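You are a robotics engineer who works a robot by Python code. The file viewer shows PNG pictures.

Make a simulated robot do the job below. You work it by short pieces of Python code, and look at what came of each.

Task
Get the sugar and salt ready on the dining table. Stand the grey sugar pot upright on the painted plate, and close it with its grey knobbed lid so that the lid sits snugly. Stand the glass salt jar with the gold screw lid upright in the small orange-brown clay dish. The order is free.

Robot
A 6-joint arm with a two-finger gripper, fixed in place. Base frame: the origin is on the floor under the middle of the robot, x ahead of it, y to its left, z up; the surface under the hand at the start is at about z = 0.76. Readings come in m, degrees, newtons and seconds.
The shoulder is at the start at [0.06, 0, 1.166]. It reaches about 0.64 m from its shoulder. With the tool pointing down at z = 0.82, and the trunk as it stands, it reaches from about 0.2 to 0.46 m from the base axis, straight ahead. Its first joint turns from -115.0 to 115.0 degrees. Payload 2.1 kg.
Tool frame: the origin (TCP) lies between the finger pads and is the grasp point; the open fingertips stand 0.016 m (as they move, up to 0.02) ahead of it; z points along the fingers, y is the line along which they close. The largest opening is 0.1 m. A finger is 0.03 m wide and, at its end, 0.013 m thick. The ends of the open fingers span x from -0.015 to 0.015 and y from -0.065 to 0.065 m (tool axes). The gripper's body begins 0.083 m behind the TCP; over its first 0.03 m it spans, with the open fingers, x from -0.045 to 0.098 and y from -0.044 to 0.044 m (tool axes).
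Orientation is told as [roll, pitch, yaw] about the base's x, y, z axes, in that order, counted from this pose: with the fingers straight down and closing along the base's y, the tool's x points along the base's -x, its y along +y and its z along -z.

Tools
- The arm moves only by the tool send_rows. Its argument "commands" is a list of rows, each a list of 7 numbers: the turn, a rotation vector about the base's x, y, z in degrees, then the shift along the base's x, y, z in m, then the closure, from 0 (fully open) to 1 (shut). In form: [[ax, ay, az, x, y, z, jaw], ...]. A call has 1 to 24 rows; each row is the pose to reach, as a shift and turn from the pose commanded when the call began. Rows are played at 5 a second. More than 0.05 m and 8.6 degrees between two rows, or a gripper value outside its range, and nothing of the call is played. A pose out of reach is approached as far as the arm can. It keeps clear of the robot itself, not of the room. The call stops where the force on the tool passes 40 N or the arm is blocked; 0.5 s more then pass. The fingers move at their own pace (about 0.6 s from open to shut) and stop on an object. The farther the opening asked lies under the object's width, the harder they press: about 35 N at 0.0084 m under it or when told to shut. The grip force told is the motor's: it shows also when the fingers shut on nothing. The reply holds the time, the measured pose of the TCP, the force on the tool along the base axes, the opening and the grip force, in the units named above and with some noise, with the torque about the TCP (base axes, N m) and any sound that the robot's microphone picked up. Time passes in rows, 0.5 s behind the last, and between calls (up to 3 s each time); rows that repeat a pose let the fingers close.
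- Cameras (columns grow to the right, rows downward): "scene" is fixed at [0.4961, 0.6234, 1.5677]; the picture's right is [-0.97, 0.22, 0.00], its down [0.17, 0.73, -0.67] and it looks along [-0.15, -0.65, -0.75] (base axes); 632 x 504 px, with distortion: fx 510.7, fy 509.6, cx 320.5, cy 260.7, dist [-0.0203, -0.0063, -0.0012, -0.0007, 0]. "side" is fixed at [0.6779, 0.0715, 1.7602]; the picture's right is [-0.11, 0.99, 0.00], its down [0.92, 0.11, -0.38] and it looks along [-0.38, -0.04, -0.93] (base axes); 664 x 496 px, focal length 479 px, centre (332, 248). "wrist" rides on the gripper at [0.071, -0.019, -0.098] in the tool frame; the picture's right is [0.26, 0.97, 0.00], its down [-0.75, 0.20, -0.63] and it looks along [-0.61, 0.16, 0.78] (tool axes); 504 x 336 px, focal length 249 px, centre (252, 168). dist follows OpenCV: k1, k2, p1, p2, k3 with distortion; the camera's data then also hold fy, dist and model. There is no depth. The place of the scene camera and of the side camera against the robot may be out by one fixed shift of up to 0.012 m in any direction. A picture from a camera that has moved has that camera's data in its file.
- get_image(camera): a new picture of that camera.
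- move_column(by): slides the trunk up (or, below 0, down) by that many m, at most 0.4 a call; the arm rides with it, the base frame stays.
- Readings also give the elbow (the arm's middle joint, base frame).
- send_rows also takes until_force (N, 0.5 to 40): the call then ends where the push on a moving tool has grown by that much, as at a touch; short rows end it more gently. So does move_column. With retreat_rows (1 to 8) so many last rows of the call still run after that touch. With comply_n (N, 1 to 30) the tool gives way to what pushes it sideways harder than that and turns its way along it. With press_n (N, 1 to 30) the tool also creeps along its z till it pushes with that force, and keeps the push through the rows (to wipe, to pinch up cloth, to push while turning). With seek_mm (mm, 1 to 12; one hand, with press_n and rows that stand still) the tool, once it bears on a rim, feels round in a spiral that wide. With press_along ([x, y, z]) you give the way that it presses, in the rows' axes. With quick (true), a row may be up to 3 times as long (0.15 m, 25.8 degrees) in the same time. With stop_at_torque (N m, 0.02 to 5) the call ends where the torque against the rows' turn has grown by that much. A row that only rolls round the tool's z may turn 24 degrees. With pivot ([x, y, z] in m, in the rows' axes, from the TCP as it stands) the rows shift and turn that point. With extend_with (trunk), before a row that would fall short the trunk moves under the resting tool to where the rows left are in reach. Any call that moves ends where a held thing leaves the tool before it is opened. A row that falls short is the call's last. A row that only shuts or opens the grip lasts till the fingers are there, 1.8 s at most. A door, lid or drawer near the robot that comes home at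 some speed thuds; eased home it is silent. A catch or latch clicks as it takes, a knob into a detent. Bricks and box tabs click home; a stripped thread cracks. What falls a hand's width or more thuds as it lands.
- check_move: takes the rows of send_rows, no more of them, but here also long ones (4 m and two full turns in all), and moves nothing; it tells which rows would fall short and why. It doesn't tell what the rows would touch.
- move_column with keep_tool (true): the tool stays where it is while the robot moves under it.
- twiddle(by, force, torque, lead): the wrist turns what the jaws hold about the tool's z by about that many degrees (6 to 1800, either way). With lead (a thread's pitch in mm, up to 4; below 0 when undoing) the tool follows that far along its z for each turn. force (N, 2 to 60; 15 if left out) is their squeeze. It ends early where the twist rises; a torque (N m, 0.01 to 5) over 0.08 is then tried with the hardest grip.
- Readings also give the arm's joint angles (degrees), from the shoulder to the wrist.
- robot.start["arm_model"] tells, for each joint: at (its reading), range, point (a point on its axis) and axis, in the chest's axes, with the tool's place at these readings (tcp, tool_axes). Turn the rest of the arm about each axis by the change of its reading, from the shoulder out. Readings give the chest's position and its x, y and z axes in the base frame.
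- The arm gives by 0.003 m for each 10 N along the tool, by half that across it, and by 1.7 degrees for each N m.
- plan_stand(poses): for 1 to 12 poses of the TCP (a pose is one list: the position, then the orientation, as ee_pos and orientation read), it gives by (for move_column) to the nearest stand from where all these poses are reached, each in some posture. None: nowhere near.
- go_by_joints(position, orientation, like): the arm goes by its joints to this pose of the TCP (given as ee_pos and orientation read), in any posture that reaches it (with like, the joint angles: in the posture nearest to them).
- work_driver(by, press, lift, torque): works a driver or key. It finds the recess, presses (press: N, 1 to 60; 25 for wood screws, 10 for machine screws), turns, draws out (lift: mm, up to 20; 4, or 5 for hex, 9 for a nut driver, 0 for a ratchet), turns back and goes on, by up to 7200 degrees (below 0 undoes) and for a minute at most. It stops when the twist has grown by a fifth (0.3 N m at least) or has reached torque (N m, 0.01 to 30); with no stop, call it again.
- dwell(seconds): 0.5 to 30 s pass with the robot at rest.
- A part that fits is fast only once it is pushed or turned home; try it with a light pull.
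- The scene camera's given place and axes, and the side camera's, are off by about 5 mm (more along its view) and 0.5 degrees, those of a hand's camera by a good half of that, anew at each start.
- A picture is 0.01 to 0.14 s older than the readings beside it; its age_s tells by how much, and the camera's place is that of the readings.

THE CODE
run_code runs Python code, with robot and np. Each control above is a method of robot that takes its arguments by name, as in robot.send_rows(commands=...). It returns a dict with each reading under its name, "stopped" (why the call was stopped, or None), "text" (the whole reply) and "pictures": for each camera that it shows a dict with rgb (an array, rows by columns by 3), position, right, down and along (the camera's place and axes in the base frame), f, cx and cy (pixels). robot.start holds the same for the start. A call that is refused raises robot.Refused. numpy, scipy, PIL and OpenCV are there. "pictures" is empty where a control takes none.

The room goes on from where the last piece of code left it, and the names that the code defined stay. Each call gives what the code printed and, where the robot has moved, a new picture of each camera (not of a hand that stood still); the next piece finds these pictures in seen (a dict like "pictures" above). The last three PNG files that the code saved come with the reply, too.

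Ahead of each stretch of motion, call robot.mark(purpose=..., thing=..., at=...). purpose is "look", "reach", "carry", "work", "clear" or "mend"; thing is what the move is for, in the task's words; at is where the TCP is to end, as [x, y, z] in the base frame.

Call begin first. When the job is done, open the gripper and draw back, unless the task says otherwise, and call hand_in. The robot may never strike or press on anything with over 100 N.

Request:
begin()

```text
The code runs in /workdir/runs/start0.
time_s: 0.0
ee_pos: [0.2645, 0.1405, 1.0223]
orientation: [0.0, 0.0, 0.0]
ft_force: [0.1, 0.3, -0.5]
wrist_torque: [0.0, -0.01, -0.01]
finger_gap: 0.1002
grip_force: 0.0
joint angles: [-34.6, 15.7, 0.0, 121.1, 0.0, 43.3, 34.7]
elbow: [0.1334, 0.0492, 1.3675]
trunk travel left (down, up): [-0.801, 0.189]
chest position: [0.0002, -0.0001, 1.1667]
chest axes: [[1.0, -0.0004, 0.0], [0.0004, 1.0, -0.0002], [0.0, 0.0002, 1.0]]
at 0 s; pictures: scene, wrist, side
```

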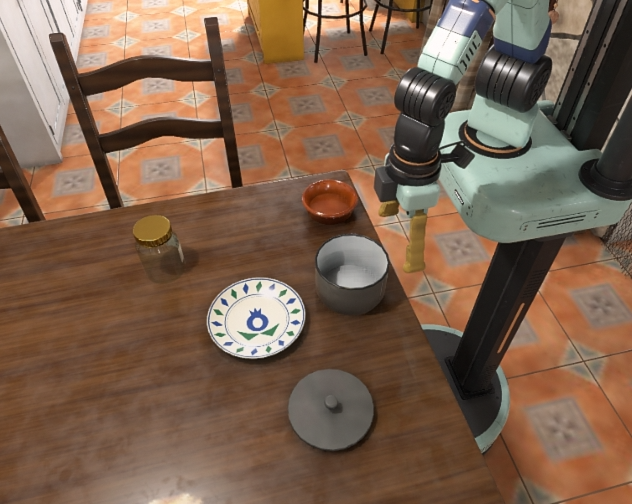

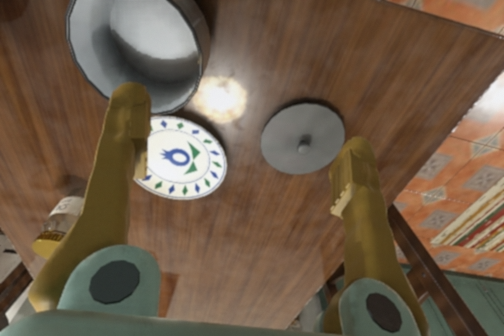

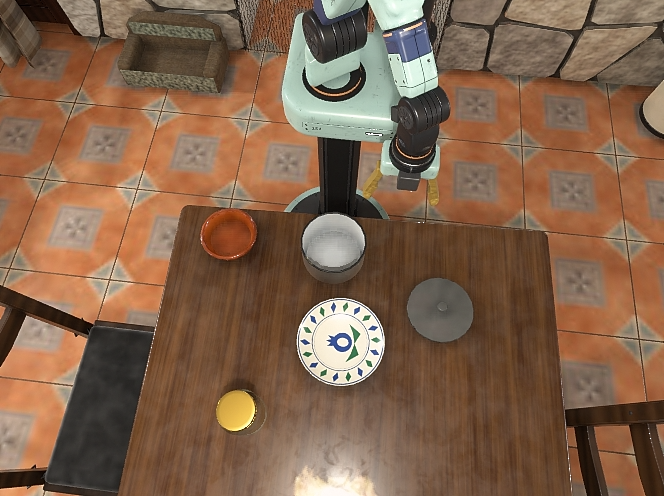

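```python
import cv2, json
from PIL import Image
S=robot.start
print(S.keys())
print(S['arm_model'])
for k,p in S['pictures'].items():
    print(k,{a:b for a,b in p.items() if a!='rgb'})
def crop(p,box,name,s=4):
    im=Image.fromarray(np.asarray(p['rgb']).astype(np.uint8)).crop(box)
    im=im.resize((im.width*s,im.height*s),Image.BICUBIC); im.save(name)
P0=S['pictures']
crop(P0['scene'],(110,160,410,470),'a.png',4)
crop(P0['side'],(180,190,490,450),'b.png',4)
crop(P0['wrist'],(0,0,504,336),'c.png',3)
```

```text
dict_keys(['stopped', 'text', 'time_s', 'ee_pos', 'orientation', 'ft_force', 'wrist_torque', 'finger_gap', 'grip_force', 'joint angles', 'elbow', 'trunk travel left (down, up)', 'chest position', 'chest axes', 'pictures', 'arm_model'])
{'at': [-34.64, 15.65, 0.0, 121.09, 0.0, 43.26, 34.66], 'range': [[-112.0, 112.0], [-18.0, 155.0], [0.0, 0.0], [2.0, 147.0], [-164.0, 164.0], [-115.0, 115.0], [-172.0, 172.0]], 'point': [[0.06, -0.0002, -0.1], [0.06, -0.0003, 0.0], [0.0745, 0.0098, 0.0631], [0.1322, 0.0496, 0.2023], [0.1866, 0.0872, 0.1759], [0.2639, 0.1406, 0.076], [0.2639, 0.1406, 0.006]], 'axis': [[0.0, 0.0002, -1.0], [-0.5684, 0.8228, 0.0002], [0.0, 0.0, 0.0], [-0.5684, 0.8228, 0.0002], [0.5639, 0.3897, -0.7281], [-0.5684, 0.8227, 0.0001], [0.0, 0.0002, -1.0]], 'slides': [False, False, False, False, False, False, False], 'tcp': [0.2639, 0.1406, -0.144], 'tool_axes': [[-1.0, 0.0004, 0.0], [0.0004, 1.0, 0.0002], [0.0, 0.0002, -1.0]]}
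scene {'position': array([0.4961, 0.6234, 1.5677]), 'right': array([-0.975 ,  0.2224,  0.    ]), 'down': array([ 0.166 ,  0.7277, -0.6656]), 'along': array([-0.148 , -0.6489, -0.7463]), 'f': 510.7, 'cx': 320.5, 'cy': 260.7, 'fy': 509.6, 'dist': array([-0.0203, -0.0063, -0.0012, -0.0007,  0.    ]), 'model': 'radial', 'age_s': 0.108}
wrist {'position': array([0.1922, 0.1223, 1.1203]), 'right': array([-2.577e-01,  9.662e-01,  1.000e-04]), 'down': array([0.7499, 0.2   , 0.6305]), 'along': array([ 0.6092,  0.1625, -0.7762]), 'f': 249.1, 'cx': 252.0, 'cy': 168.0, 'age_s': 0.029}
side {'position': array([0.6779, 0.0715, 1.7602]), 'right': array([-0.1147,  0.9934,  0.    ]), 'down': array([ 0.9194,  0.1062, -0.3787]), 'along': array([-0.3762, -0.0434, -0.9255]), 'f': 478.8, 'cx': 332.0, 'cy': 248.0, 'age_s': 0.082}
at 0 s; pictures: a.png, b.png, c.png
```

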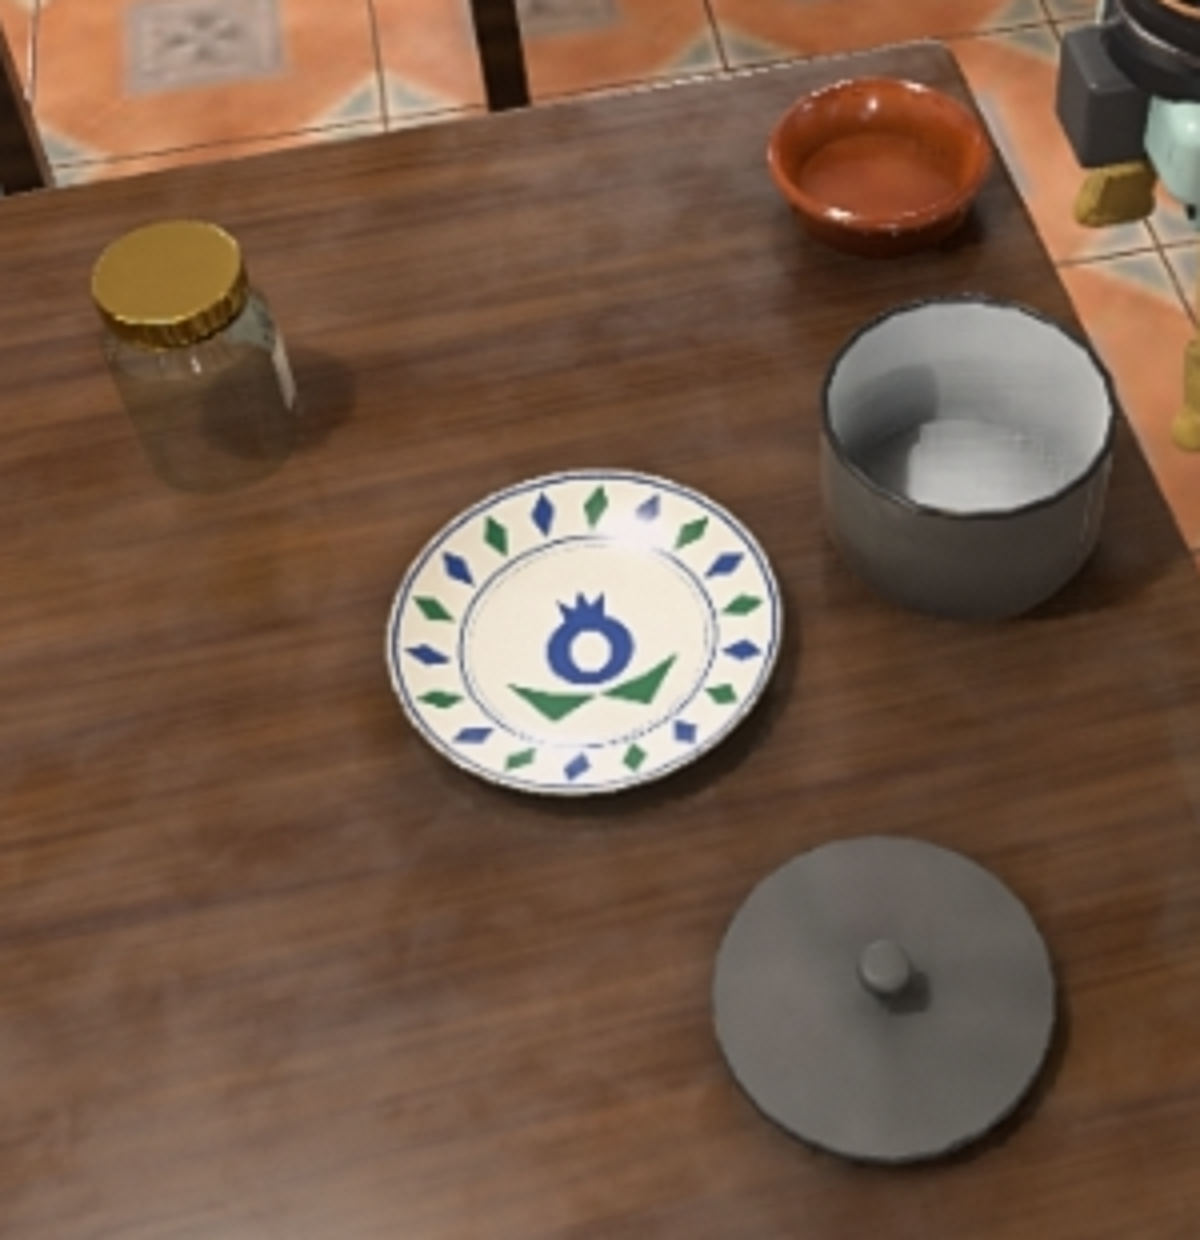

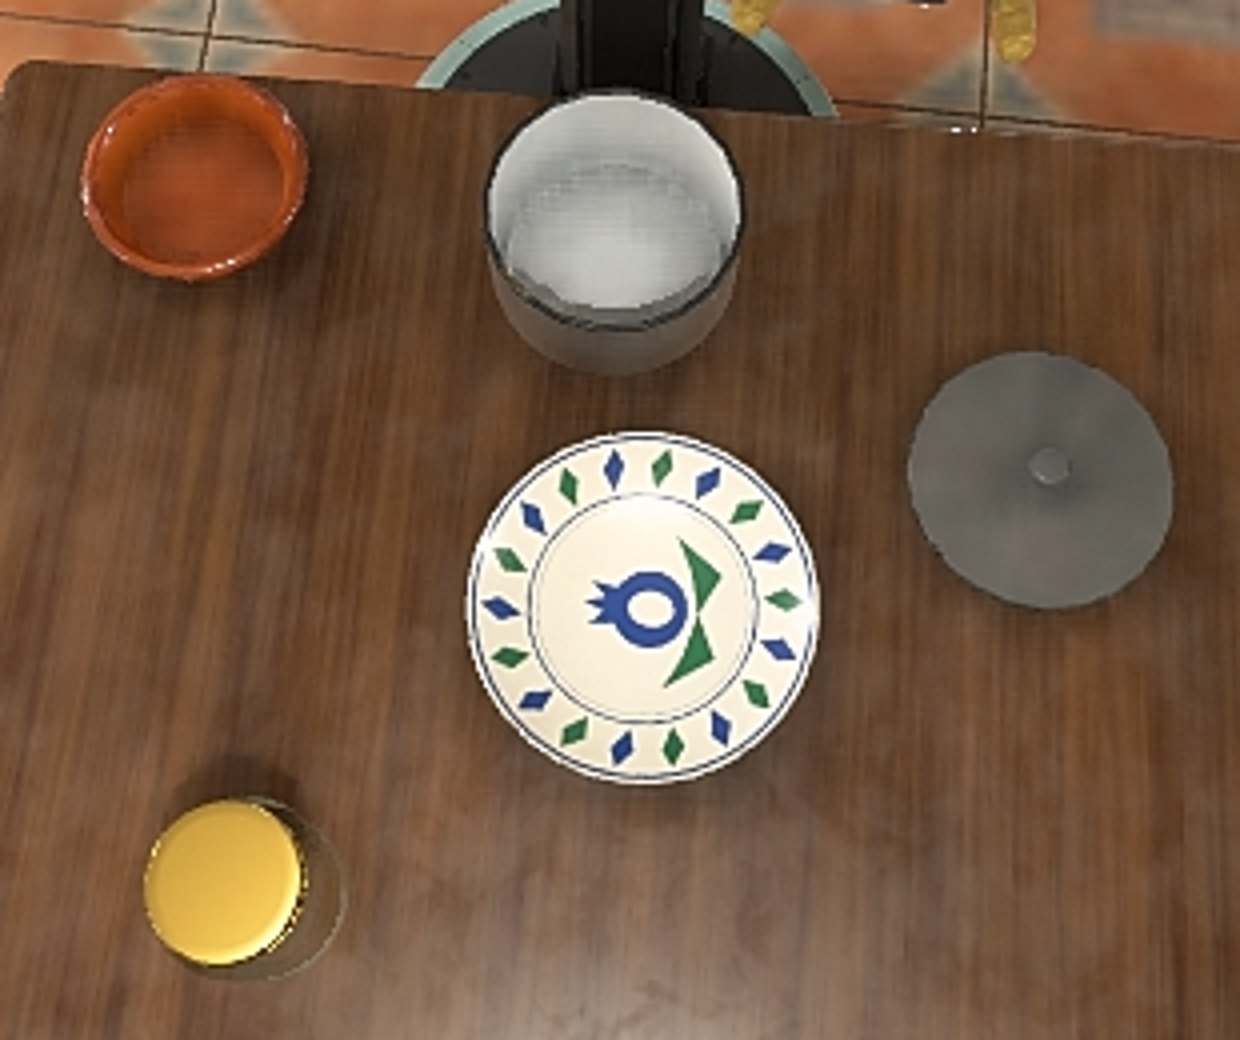

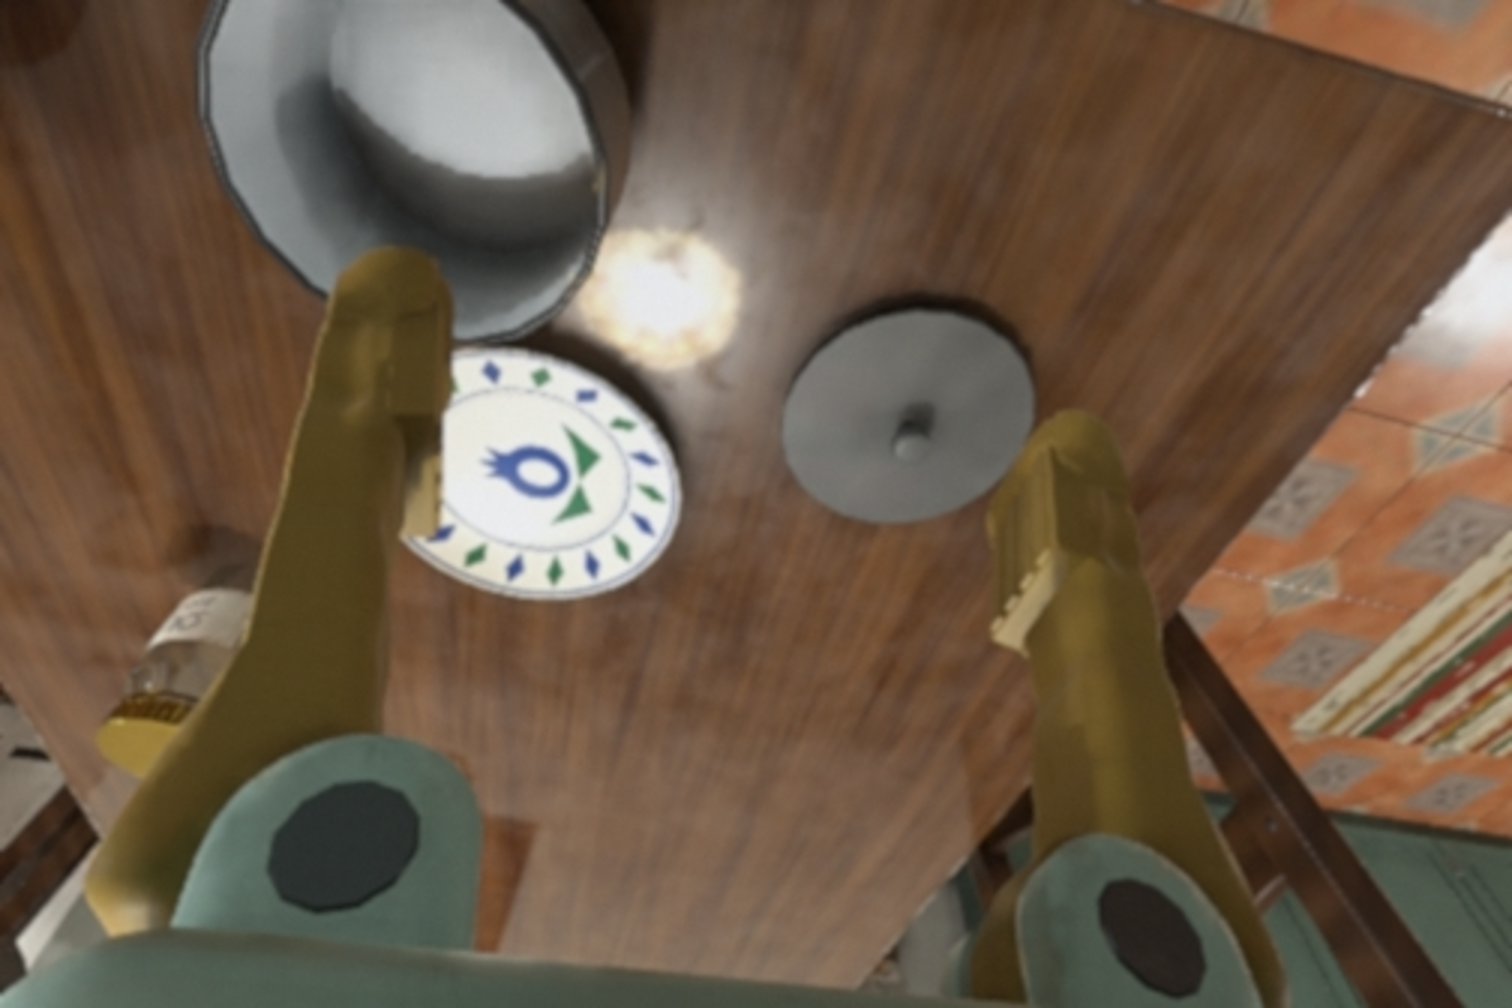

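```python
from scipy.optimize import least_squares
from scipy.spatial.transform import Rotation as Rot
def proj(p,X):
    X=np.atleast_2d(X).astype(float); d=X-p['position']
    z=d@p['along']; x=d@p['right']/z; y=d@p['down']/z
    if 'dist' in p:
        k1,k2,p1,p2,k3=p['dist']; r2=x*x+y*y; rad=1+k1*r2+k2*r2**2+k3*r2**3
        x,y=x*rad+2*p1*x*y+p2*(r2+2*x*x), y*rad+p1*(r2+2*y*y)+2*p2*x*y
    return np.stack([p['cx']+p['f']*x,p['cy']+p.get('fy',p['f'])*y],1)
def ray(p,uv):
    x=(uv[0]-p['cx'])/p['f']; y=(uv[1]-p['cy'])/p.get('fy',p['f'])
    if 'dist' in p:
        K=np.array([[p['f'],0,p['cx']],[0,p['fy'],p['cy']],[0,0,1]])
        x,y=cv2.undistortPoints(np.array([[uv]],float),K,np.array(p['dist']))[0,0]
    d=p['along']+x*p['right']+y*p['down']; return d/np.linalg.norm(d)
def onz(p,uv,z):
    d=ray(p,uv); return p['position']+d*(z-p['position'][2])/d[2]
def tri(obs):
    A=np.zeros((3,3));b=np.zeros(3)
    for p,uv in obs:
        d=ray(p,uv);M=np.eye(3)-np.outer(d,d);A+=M;b+=M@p['position']
    X=np.linalg.solve(A,b)
    return X,[np.round(proj(p,X)[0]-uv,1) for p,uv in obs]
sc=lambda x,y:(110+x/4,160+y/4)
sd=lambda x,y:(180+x/4,190+y/4)
wr=lambda x,y:(x/3,y/3)
A,B,W=P0['scene'],P0['side'],P0['wrist']
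np.set_printoptions(precision=4,suppress=True)
for n,a,b,w in [('knob',(884,963),(1050,464),(911,447)),('plate',(590,651),(650,609),(540,472)),('jar',(168,271),(222,882),None),('dish',(879,156),(196,176),None),('pot',(968,407),(616,209),None),
   ('leaf',(677,654),(679,537),(563,425)),('leaf2',(508,684),(663,688),(551,524))]:
    print(n,tri([(A,sc(*a)),(B,sd(*b))]))
    if w: print('   3:',tri([(A,sc(*a)),(B,sd(*b)),(W,wr(*w))]),tri([(A,sc(*a)),(W,wr(*w))])[0],tri([(B,sd(*b)),(W,wr(*w))])[0])
# average several still frames for less grain
def avg(cam,n=8):
    ps=[robot.get_image(camera=cam)['pictures'][cam] for _ in range(n)]
    p=dict(ps[-1]); p['rgb']=np.mean([q['rgb'].astype(float) for q in ps],0)
    for k in ['position','right','down','along']: p[k]=np.mean([q[k] for q in ps],0)
    return p
r=robot.get_image(camera='side'); print(r['text'])
```

```text
knob (array([0.3962, 0.2647, 0.817 ]), [array([ 0.6, -0.3]), array([0.1, 0.6])])
   3: (array([0.3911, 0.2613, 0.7995]), [array([3. , 2.1]), array([-3.3,  0.3]), array([1., 3.])]) [0.3918 0.2574 0.7955] [0.3894 0.2648 0.7937]
plate (array([0.4877, 0.0712, 0.791 ]), [array([ 0.7, -0.4]), array([0.1, 0.7])])
   3: (array([0.4833, 0.0662, 0.7715]), [array([3.6, 3. ]), array([-2.2,  0.2]), array([-1.3,  3.4])]) [0.4856 0.0616 0.7662] [0.4808 0.0688 0.7649]
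jar (array([ 0.6467, -0.095 ,  0.9118]), [array([ 1. , -0.5]), array([0.2, 1.2])])
dish (array([ 0.2894, -0.1952,  0.8237]), [array([-0.4,  0.2]), array([-0. , -0.4])])
pot (array([0.3026, 0.0322, 0.8699]), [array([-0.2,  0.1]), array([ 0. , -0.2])])
leaf (array([0.4492, 0.082 , 0.7913]), [array([ 0.6, -0.4]), array([0.1, 0.6])])
   3: (array([0.4444, 0.0772, 0.7737]), [array([3.3, 2.5]), array([-2.2,  0.1]), array([-0.8,  3.3])]) [0.4462 0.0727 0.7685] [0.4419 0.0795 0.7678]
leaf2 (array([0.5265, 0.0819, 0.7923]), [array([ 0.8, -0.4]), array([0.2, 0.8])])
   3: (array([0.5228, 0.0765, 0.7713]), [array([3.8, 3.2]), array([-2.6,  0.3]), array([-1.1,  3.4])]) [0.5257 0.0714 0.7656] [0.5202 0.0793 0.7648]
taken
at 0 s; pictures: none, as the robot has not moved
```

```python
A=avg('scene',10);B=avg('side',10);W=avg('wrist',10)
print({k:W[k] for k in ['position','right','down','along']})
crop(A,(360,130,470,290),'a.png',8)
crop(B,(350,110,460,220),'b.png',10)
crop(A,(120,200,200,300),'c.png',10)
tcp=np.array(S['ee_pos'])
for s in (-1,1):
    X=tcp+[0,s*0.0575,-0.016]
    print(s,(proj(A,X)[0]-[360,130])*8,(proj(B,X)[0]-[350,110])*10,proj(W,X)[0]*3)
```

```text
{'position': array([0.1922, 0.1223, 1.1203]), 'right': array([-0.2577,  0.9662,  0.0001]), 'down': array([0.7499, 0.2   , 0.6305]), 'along': array([ 0.6092,  0.1625, -0.7762])}
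-1 [220.4834 751.3637] [150.377  855.8269] [420.6084 352.8215]
1 [ 418.1578 1188.7225] [797.531  921.7174] [1037.1961  491.0015]
at 0 s; pictures: a.png, b.png, c.png
```

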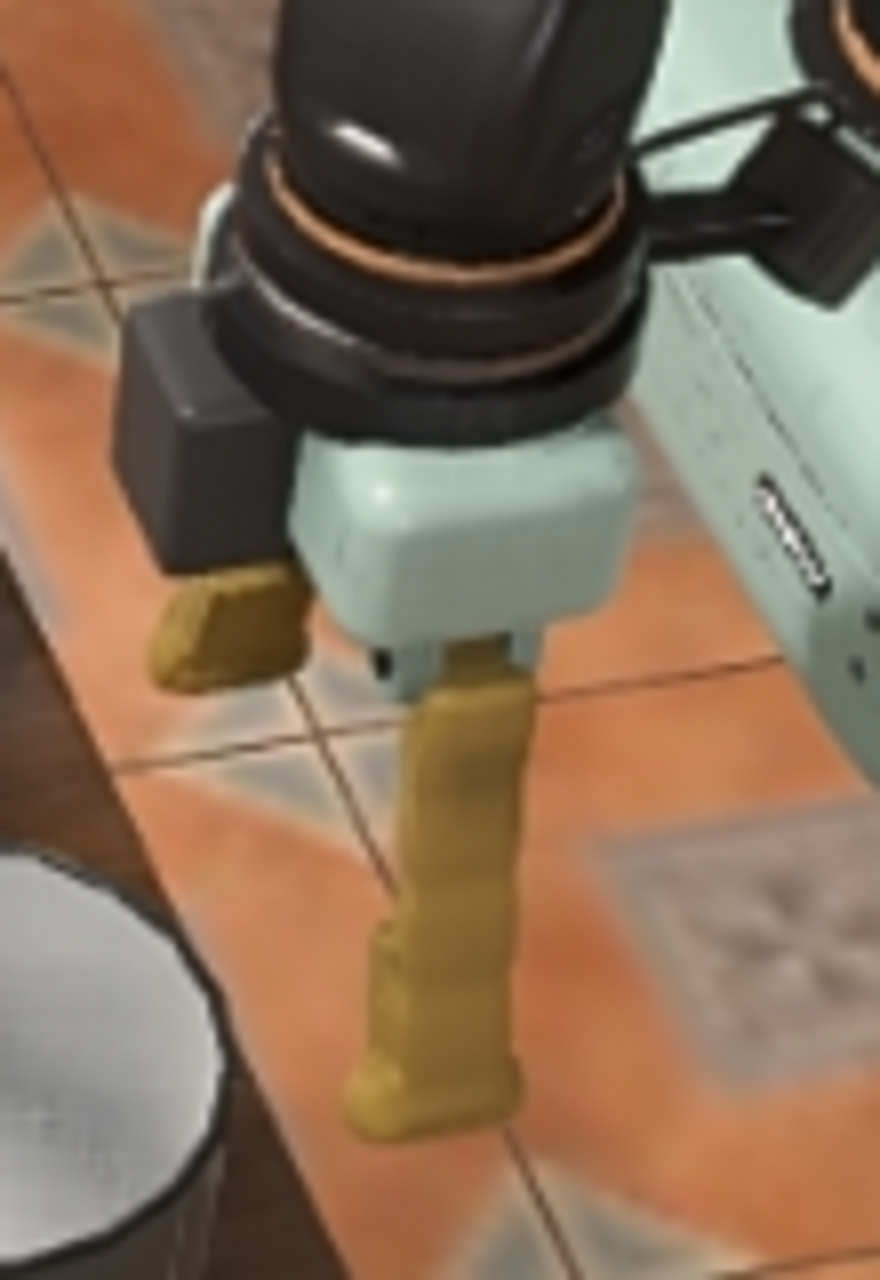

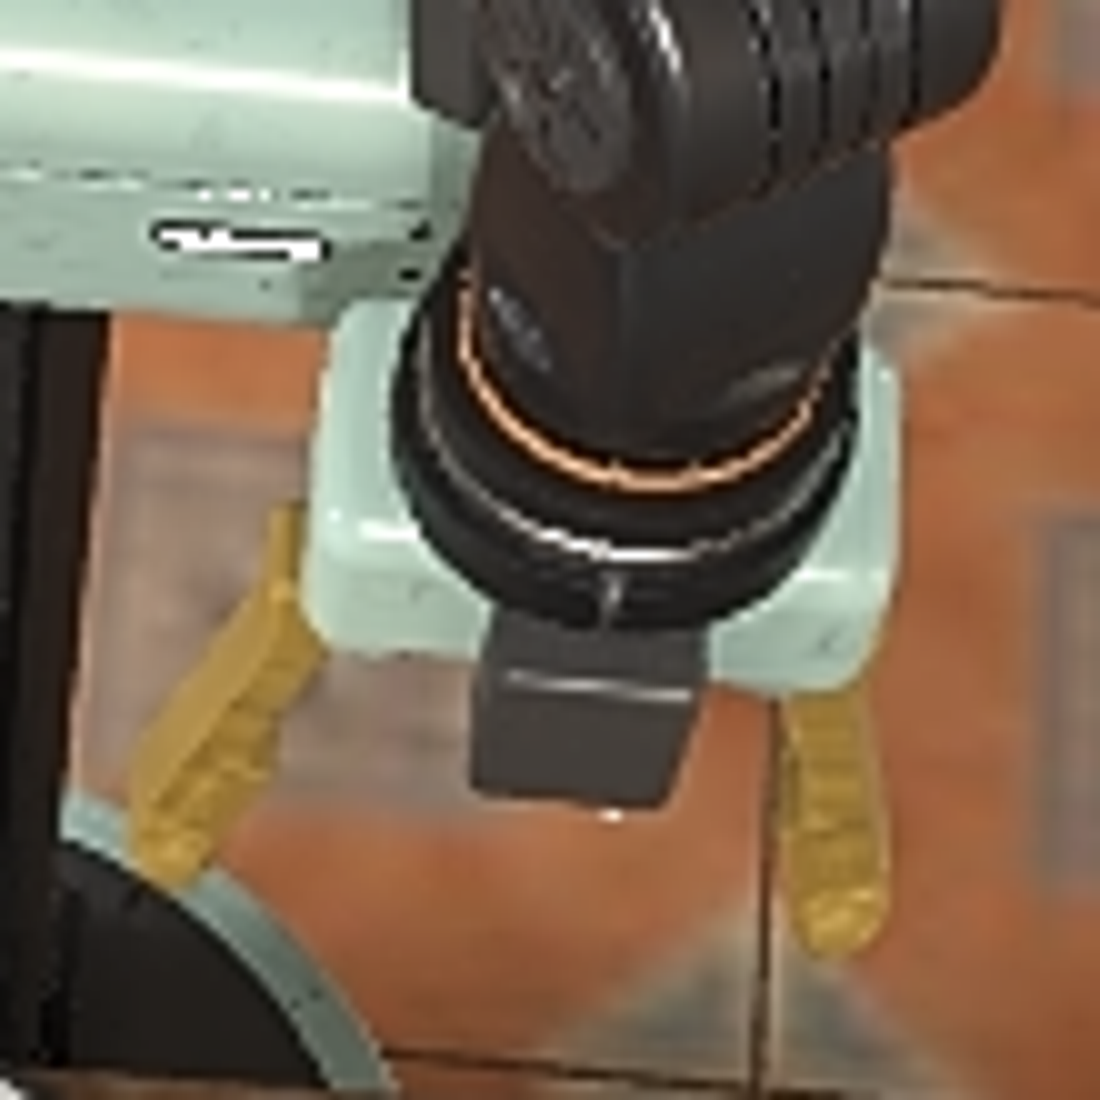

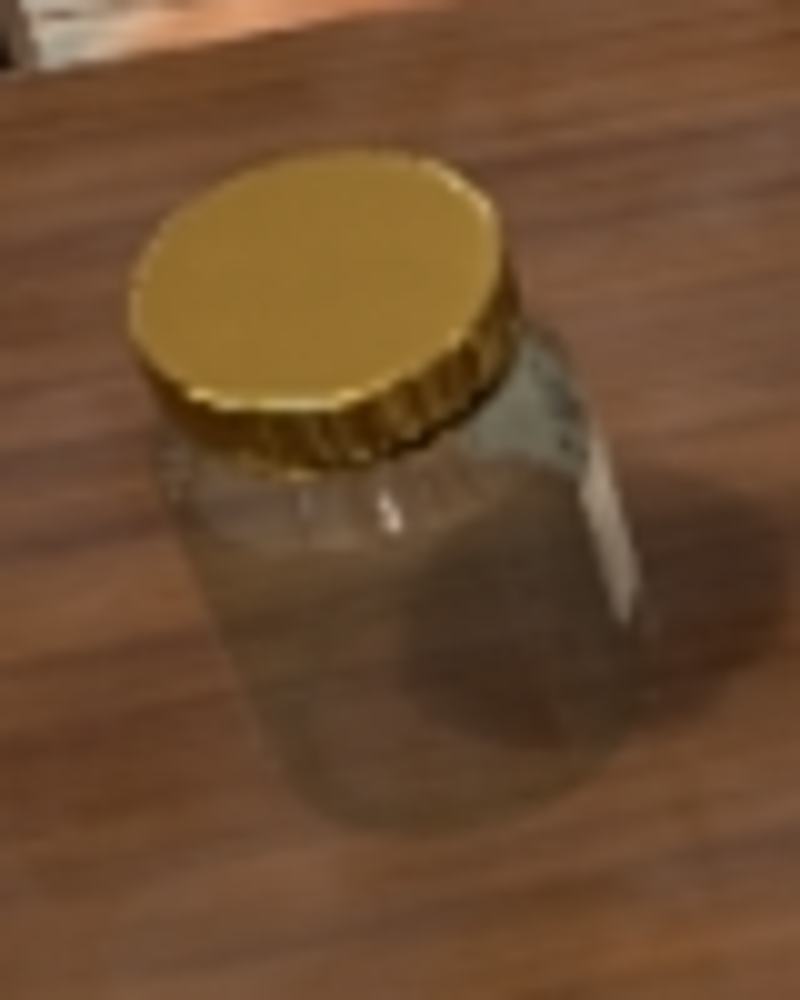

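```python
from scipy import ndimage as ndi
def blobs(p,seeds,rad=5):
    g=p['rgb'][...,0].astype(float); out=[]
    for u,v in seeds:
        if not(rad+2<u<g.shape[1]-rad-2 and rad+2<v<g.shape[0]-rad-2): out.append((np.nan,np.nan)); continue
        for it in range(6):
            yy,xx=np.mgrid[int(v)-rad-1:int(v)+rad+2,int(u)-rad-1:int(u)+rad+2]
            m=((xx+.5-u)**2+(yy+.5-v)**2)<rad**2
            val=g[yy,xx]; hi=np.percentile(val[m],85); lo=val[m].min()
            w=np.clip((hi*.6+lo*.4)-val,0,None)*m
            lab,n=ndi.label(w>0)
            if n>1: w=w*(lab==1+np.argmax(ndi.sum(w,lab,range(1,n+1))))
            u=(w*(xx+.5)).sum()/w.sum(); v=(w*(yy+.5)).sum()/w.sum()
        out.append((u,v))
    return np.array(out)
dB=[sd(*q) for q in [(500,607),(509,560),(532,517),(569,485),(614,468),(661,467),(707,482),(746,511),(772,552),(783,599),(778,649),(756,693),(720,727),(673,746),(622,747),(574,732),(534,700),(509,656)]]
dB=blobs(B,dB,4)
D3=np.array([onz(B,q,0.80) for q in dB])
dA=blobs(A,proj(A,D3),4)
dWs={4:(491,372),5:(541,376),6:(587,395),7:(622,424),8:(645,458),9:(651,493),10:(642,524),11:(622,549),12:(592,565),13:(555,571),14:(515,568),15:(476,555)}
dW={k:blobs(W,[wr(*v)],4)[0] for k,v in dWs.items()}
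def show(p,box,name,s,pts=(),curves=()):
    im=Image.fromarray(np.clip(p['rgb'],0,255).astype(np.uint8)).crop(box)
    im=np.array(im.resize((im.width*s,im.height*s),Image.BICUBIC))
    for q in pts:
        if np.isfinite(q).all(): cv2.circle(im,(int((q[0]-box[0])*s),int((q[1]-box[1])*s)),2,(255,0,0),-1)
    for c in curves:
        cv2.polylines(im,[((np.array(c)-box[:2])*s).astype(np.int32)],True,(0,255,0),1)
    Image.fromarray(im).save(name)
def circ(c,r,n=72):
    t=np.linspace(0,2*np.pi,n,endpoint=False); return np.array(c)+np.stack([r*np.cos(t),r*np.sin(t),0*t],1)
def adj(p,v):
    q=dict(p); R=Rot.from_rotvec(v[3:6]).as_matrix(); q['position']=p['position']+v[:3]
    for k in ['right','down','along']: q[k]=R@p[k]
    return q
obs=[]
for i in range(18):
    o={'A':dA[i],'B':dB[i]}
    if i in dW:o['W']=dW[i]
    obs.append(o)
names=['knob','plate','jar','dish','pot']
for a,b,w in [((884,963),(1050,464),(911,447)),((590,651),(650,609),(540,472)),((168,271),(222,882),None),((879,156),(196,176),None),((968,407),(616,209),None)]:
    o={'A':np.array(sc(*a)),'B':np.array(sd(*b))}
    if w:o['W']=np.array(wr(*w))
    obs.append(o)
tips=[('A',tcp+[0,.0575,-.016],(360+435/8,130+1108/8)),('A',tcp+[0,-.0575,-.016],(360+230/8,130+660/8)),('B',tcp+[0,.0575,-.016],(350+83.8,110+88.5)),('B',tcp+[0,-.0575,-.016],(350+17.5,110+82))]
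def cams(x): return {'A':adj(A,x[0:6]+np.r_[x[18:21],0,0,0]),'B':adj(B,x[6:12]+np.r_[x[18:21],0,0,0]),'W':adj(W,x[12:18])}
def res(x):
    C=cams(x);X=x[21:].reshape(-1,3);r=[]
    for o,P in zip(obs,X):
        for k,uv in o.items(): r+=list((proj(C[k],P)[0]-uv)/0.5)
    for k,P,uv in tips: r+=list((proj(C[k],P)[0]-uv)/1.0)
    r+=list((X[:18,2]-X[:18,2].mean())/0.001)
    sg=np.r_[[.004]*3,[.006]*3,[.004]*3,[.006]*3,[.002]*3,[.004]*3,[.007]*3]
    r+=list(x[:21]/sg)
    return np.array(r)
x0=np.r_[np.zeros(21),np.concatenate([tri([(A,o['A']),(B,o['B'])])[0] for o in obs])]
s=least_squares(res,x0,x_scale=0.01,loss='soft_l1'); print(s.cost); print(s.x[:21].reshape(-1,3)); X=s.x[21:].reshape(-1,3)
print(X[:18].mean(0),dict(zip(names,X[18:])))
C=cams(s.x)
print([ (proj(C[k],P)[0]-uv) for k,P,uv in tips])
show(A,(200,270,315,365),'a.png',8,dA); show(W,(120,105,240,210),'b.png',8,list(dW.values()))
```

```text
11.681358427257278
[[-0.001  -0.0006 -0.0133]
 [ 0.0064  0.0007 -0.0012]
 [ 0.0014 -0.0002  0.0028]
 [-0.0017 -0.0045  0.001 ]
 [ 0.0013  0.0005 -0.0005]
 [ 0.0019  0.0005 -0.0003]
 [ 0.001  -0.0029 -0.0063]]
[0.4876 0.0618 0.7689] {'knob': array([0.3947, 0.2635, 0.7881]), 'plate': array([0.4875, 0.0662, 0.7573]), 'jar': array([ 0.65  , -0.1068,  0.8753]), 'dish': array([ 0.283 , -0.2101,  0.7844]), 'pot': array([0.2985, 0.0261, 0.8382])}
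[array([-0.619 , -0.0169]), array([-0.408 ,  0.7857]), array([-0.5942, -0.3077]), array([ 0.7244, -0.4028])]
at 0 s; pictures: a.png, b.png
```

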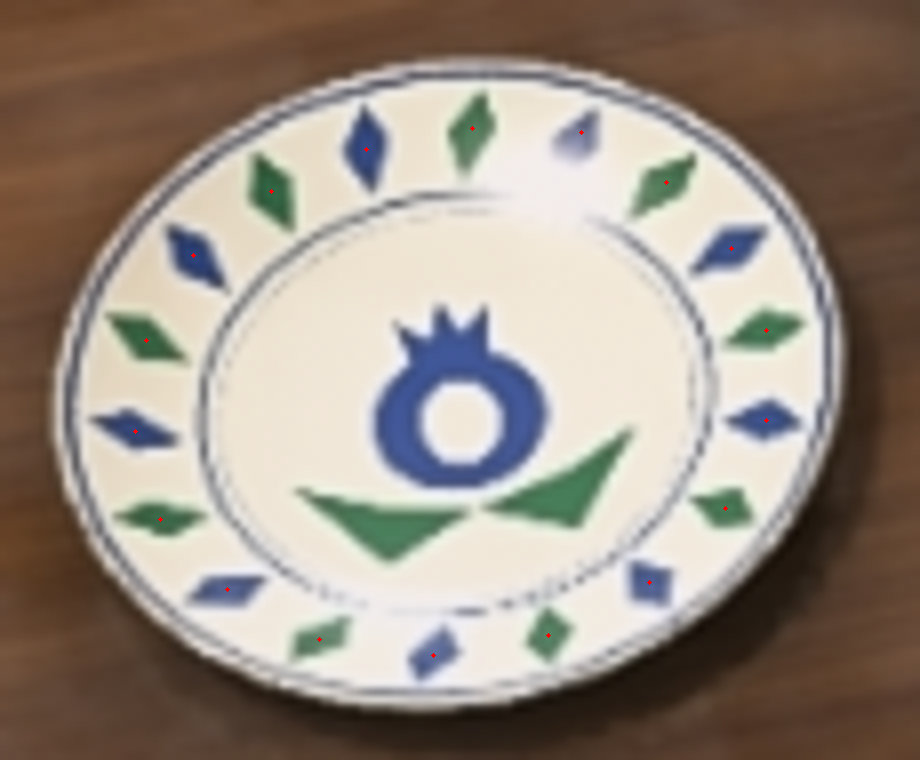

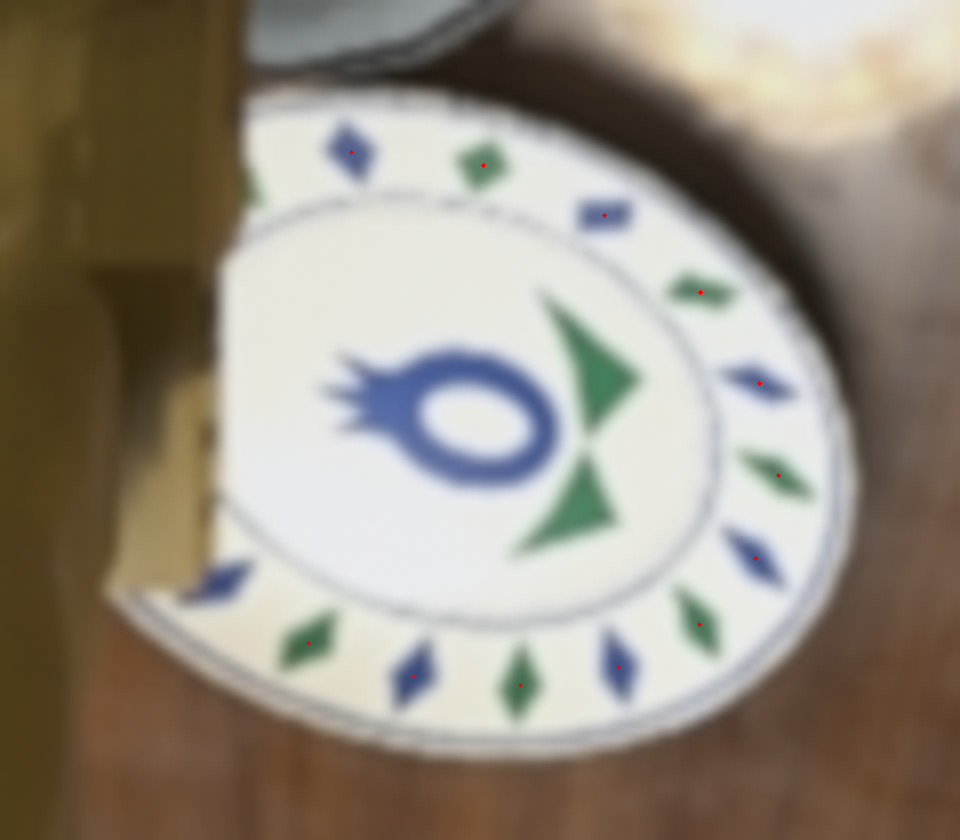

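```python
def edgepts(p,c,r,mode='edge',w=3,n=72,mask=None,chan=None):
    P=proj(p,circ(c,r,n)); T=np.roll(P,-1,0)-np.roll(P,1,0); N=np.stack([T[:,1],-T[:,0]],1); N/=np.linalg.norm(N,axis=1)[:,None]
    if ((P-P.mean(0))*N).sum()<0:N=-N
    im=p['rgb'].astype(float); t=np.arange(-w,w+.01,.1); out=[]
    for i,(q,nn) in enumerate(zip(P,N)):
        if not(w+1<q[0]<im.shape[1]-w-1 and w+1<q[1]<im.shape[0]-w-1): continue
        if mask is not None and not mask(q): continue
        L=q+t[:,None]*nn
        v=np.stack([ndi.map_coordinates(im[...,k],[L[:,1]-.5,L[:,0]-.5],order=1) for k in range(3)],1)
        v=ndi.gaussian_filter1d(v,5,axis=0,mode='nearest')
        if mode=='edge': sc_=np.linalg.norm(np.gradient(v,axis=0),axis=1)
        elif mode=='fall': sc_=-np.gradient(v@np.array(chan if chan is not None else [1,1,1]))
        elif mode=='dark': sc_=-v.sum(1)
        j=np.argmax(sc_)
        if 2<j<len(t)-3: out.append(L[j])
    return np.array(out)
def cres(p,pts,c,r):
    if len(pts)==0: return np.zeros(0)
    Q=np.array([onz(p,q,c[2]) for q in pts]); d=Q[:,:2]-c[:2]; n=np.linalg.norm(d,axis=1)
    F=np.c_[c[:2]+d/n[:,None]*r,np.full(len(Q),c[2])]
    return np.linalg.norm(proj(p,F)-pts,axis=1)*np.sign(n-r)
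def fitc(views,c,r,mode='edge',fixz=False,ws=(4,3,2),chan=None):
    x=np.r_[c,r]
    for w in ws:
        E=[edgepts(p,x[:3],x[3],mode,w,mask=m,chan=chan) for p,m in views]
        f=lambda y:np.r_[np.concatenate([cres(p,e,y[:3],y[3]) for (p,m),e in zip(views,E)]),(y[2]-c[2])*(1e5 if fixz else 0)]
        s=least_squares(f,x,loss='cauchy',f_scale=.5,x_scale=.01); x=s.x
    return x,E,np.median(abs(s.fun))
Ac,Bc,Wc=C['A'],C['B'],C['W']
fit={}
fit['pot']=fitc([(Ac,None),(Bc,None),(Wc,lambda q:not(105<q[0]<155 and q[1]>78))],[.2985,.0261,.8382],.064,'fall')
fit['plate']=fitc([(Ac,None),(Bc,None),(Wc,lambda q:q[0]>155)],[.4876,.0618,.775],.09,'fall')
fit['lid']=fitc([(Ac,None),(Bc,None),(Wc,lambda q:q[0]<328 or q[1]<135)],[.3947,.2635,.765],.069,'fall',chan=[-.3,0,1])
fit['jar']=fitc([(Ac,None),(Bc,None)],[.65,-.1068,.8753],.036,'fall',chan=[.5,1,-.5])
fit['dish']=fitc([(Ac,None),(Bc,None)],[.283,-.2101,.7844],.06,'fall',chan=[1,-.3,-.5])
for k,v in fit.items(): print(k,v[0],v[2])
cur=lambda p:[proj(p,circ(v[0][:3],v[0][3])) for v in fit.values()]+[proj(p,circ([*fit['pot'][0][:2],.753],.064)),proj(p,circ([*fit['jar'][0][:2],.755],.04)),proj(p,circ([*fit['jar'][0][:2],.84],.042)),proj(p,circ([*fit['dish'][0][:2],.757],.046))]
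show(Ac,(110,160,410,470),'a.png',5,curves=cur(Ac));show(Bc,(180,190,490,450),'b.png',5,curves=cur(Bc));show(Wc,(0,0,504,336),'c.png',3,curves=cur(Wc))
```

```text
pot [0.2976 0.0248 0.8392 0.065 ] 0.19848919136403959
plate [0.4878 0.0621 0.7762 0.0908] 0.14828991913825224
lid [0.3955 0.2644 0.7673 0.0698] 0.20005311447150664
jar [ 0.65   -0.1065  0.8759  0.034 ] 0.22288724603822999
dish [ 0.2834 -0.2102  0.7878  0.0622] 0.2055336580962207
at 0 s; pictures: a.png, b.png, c.png
```

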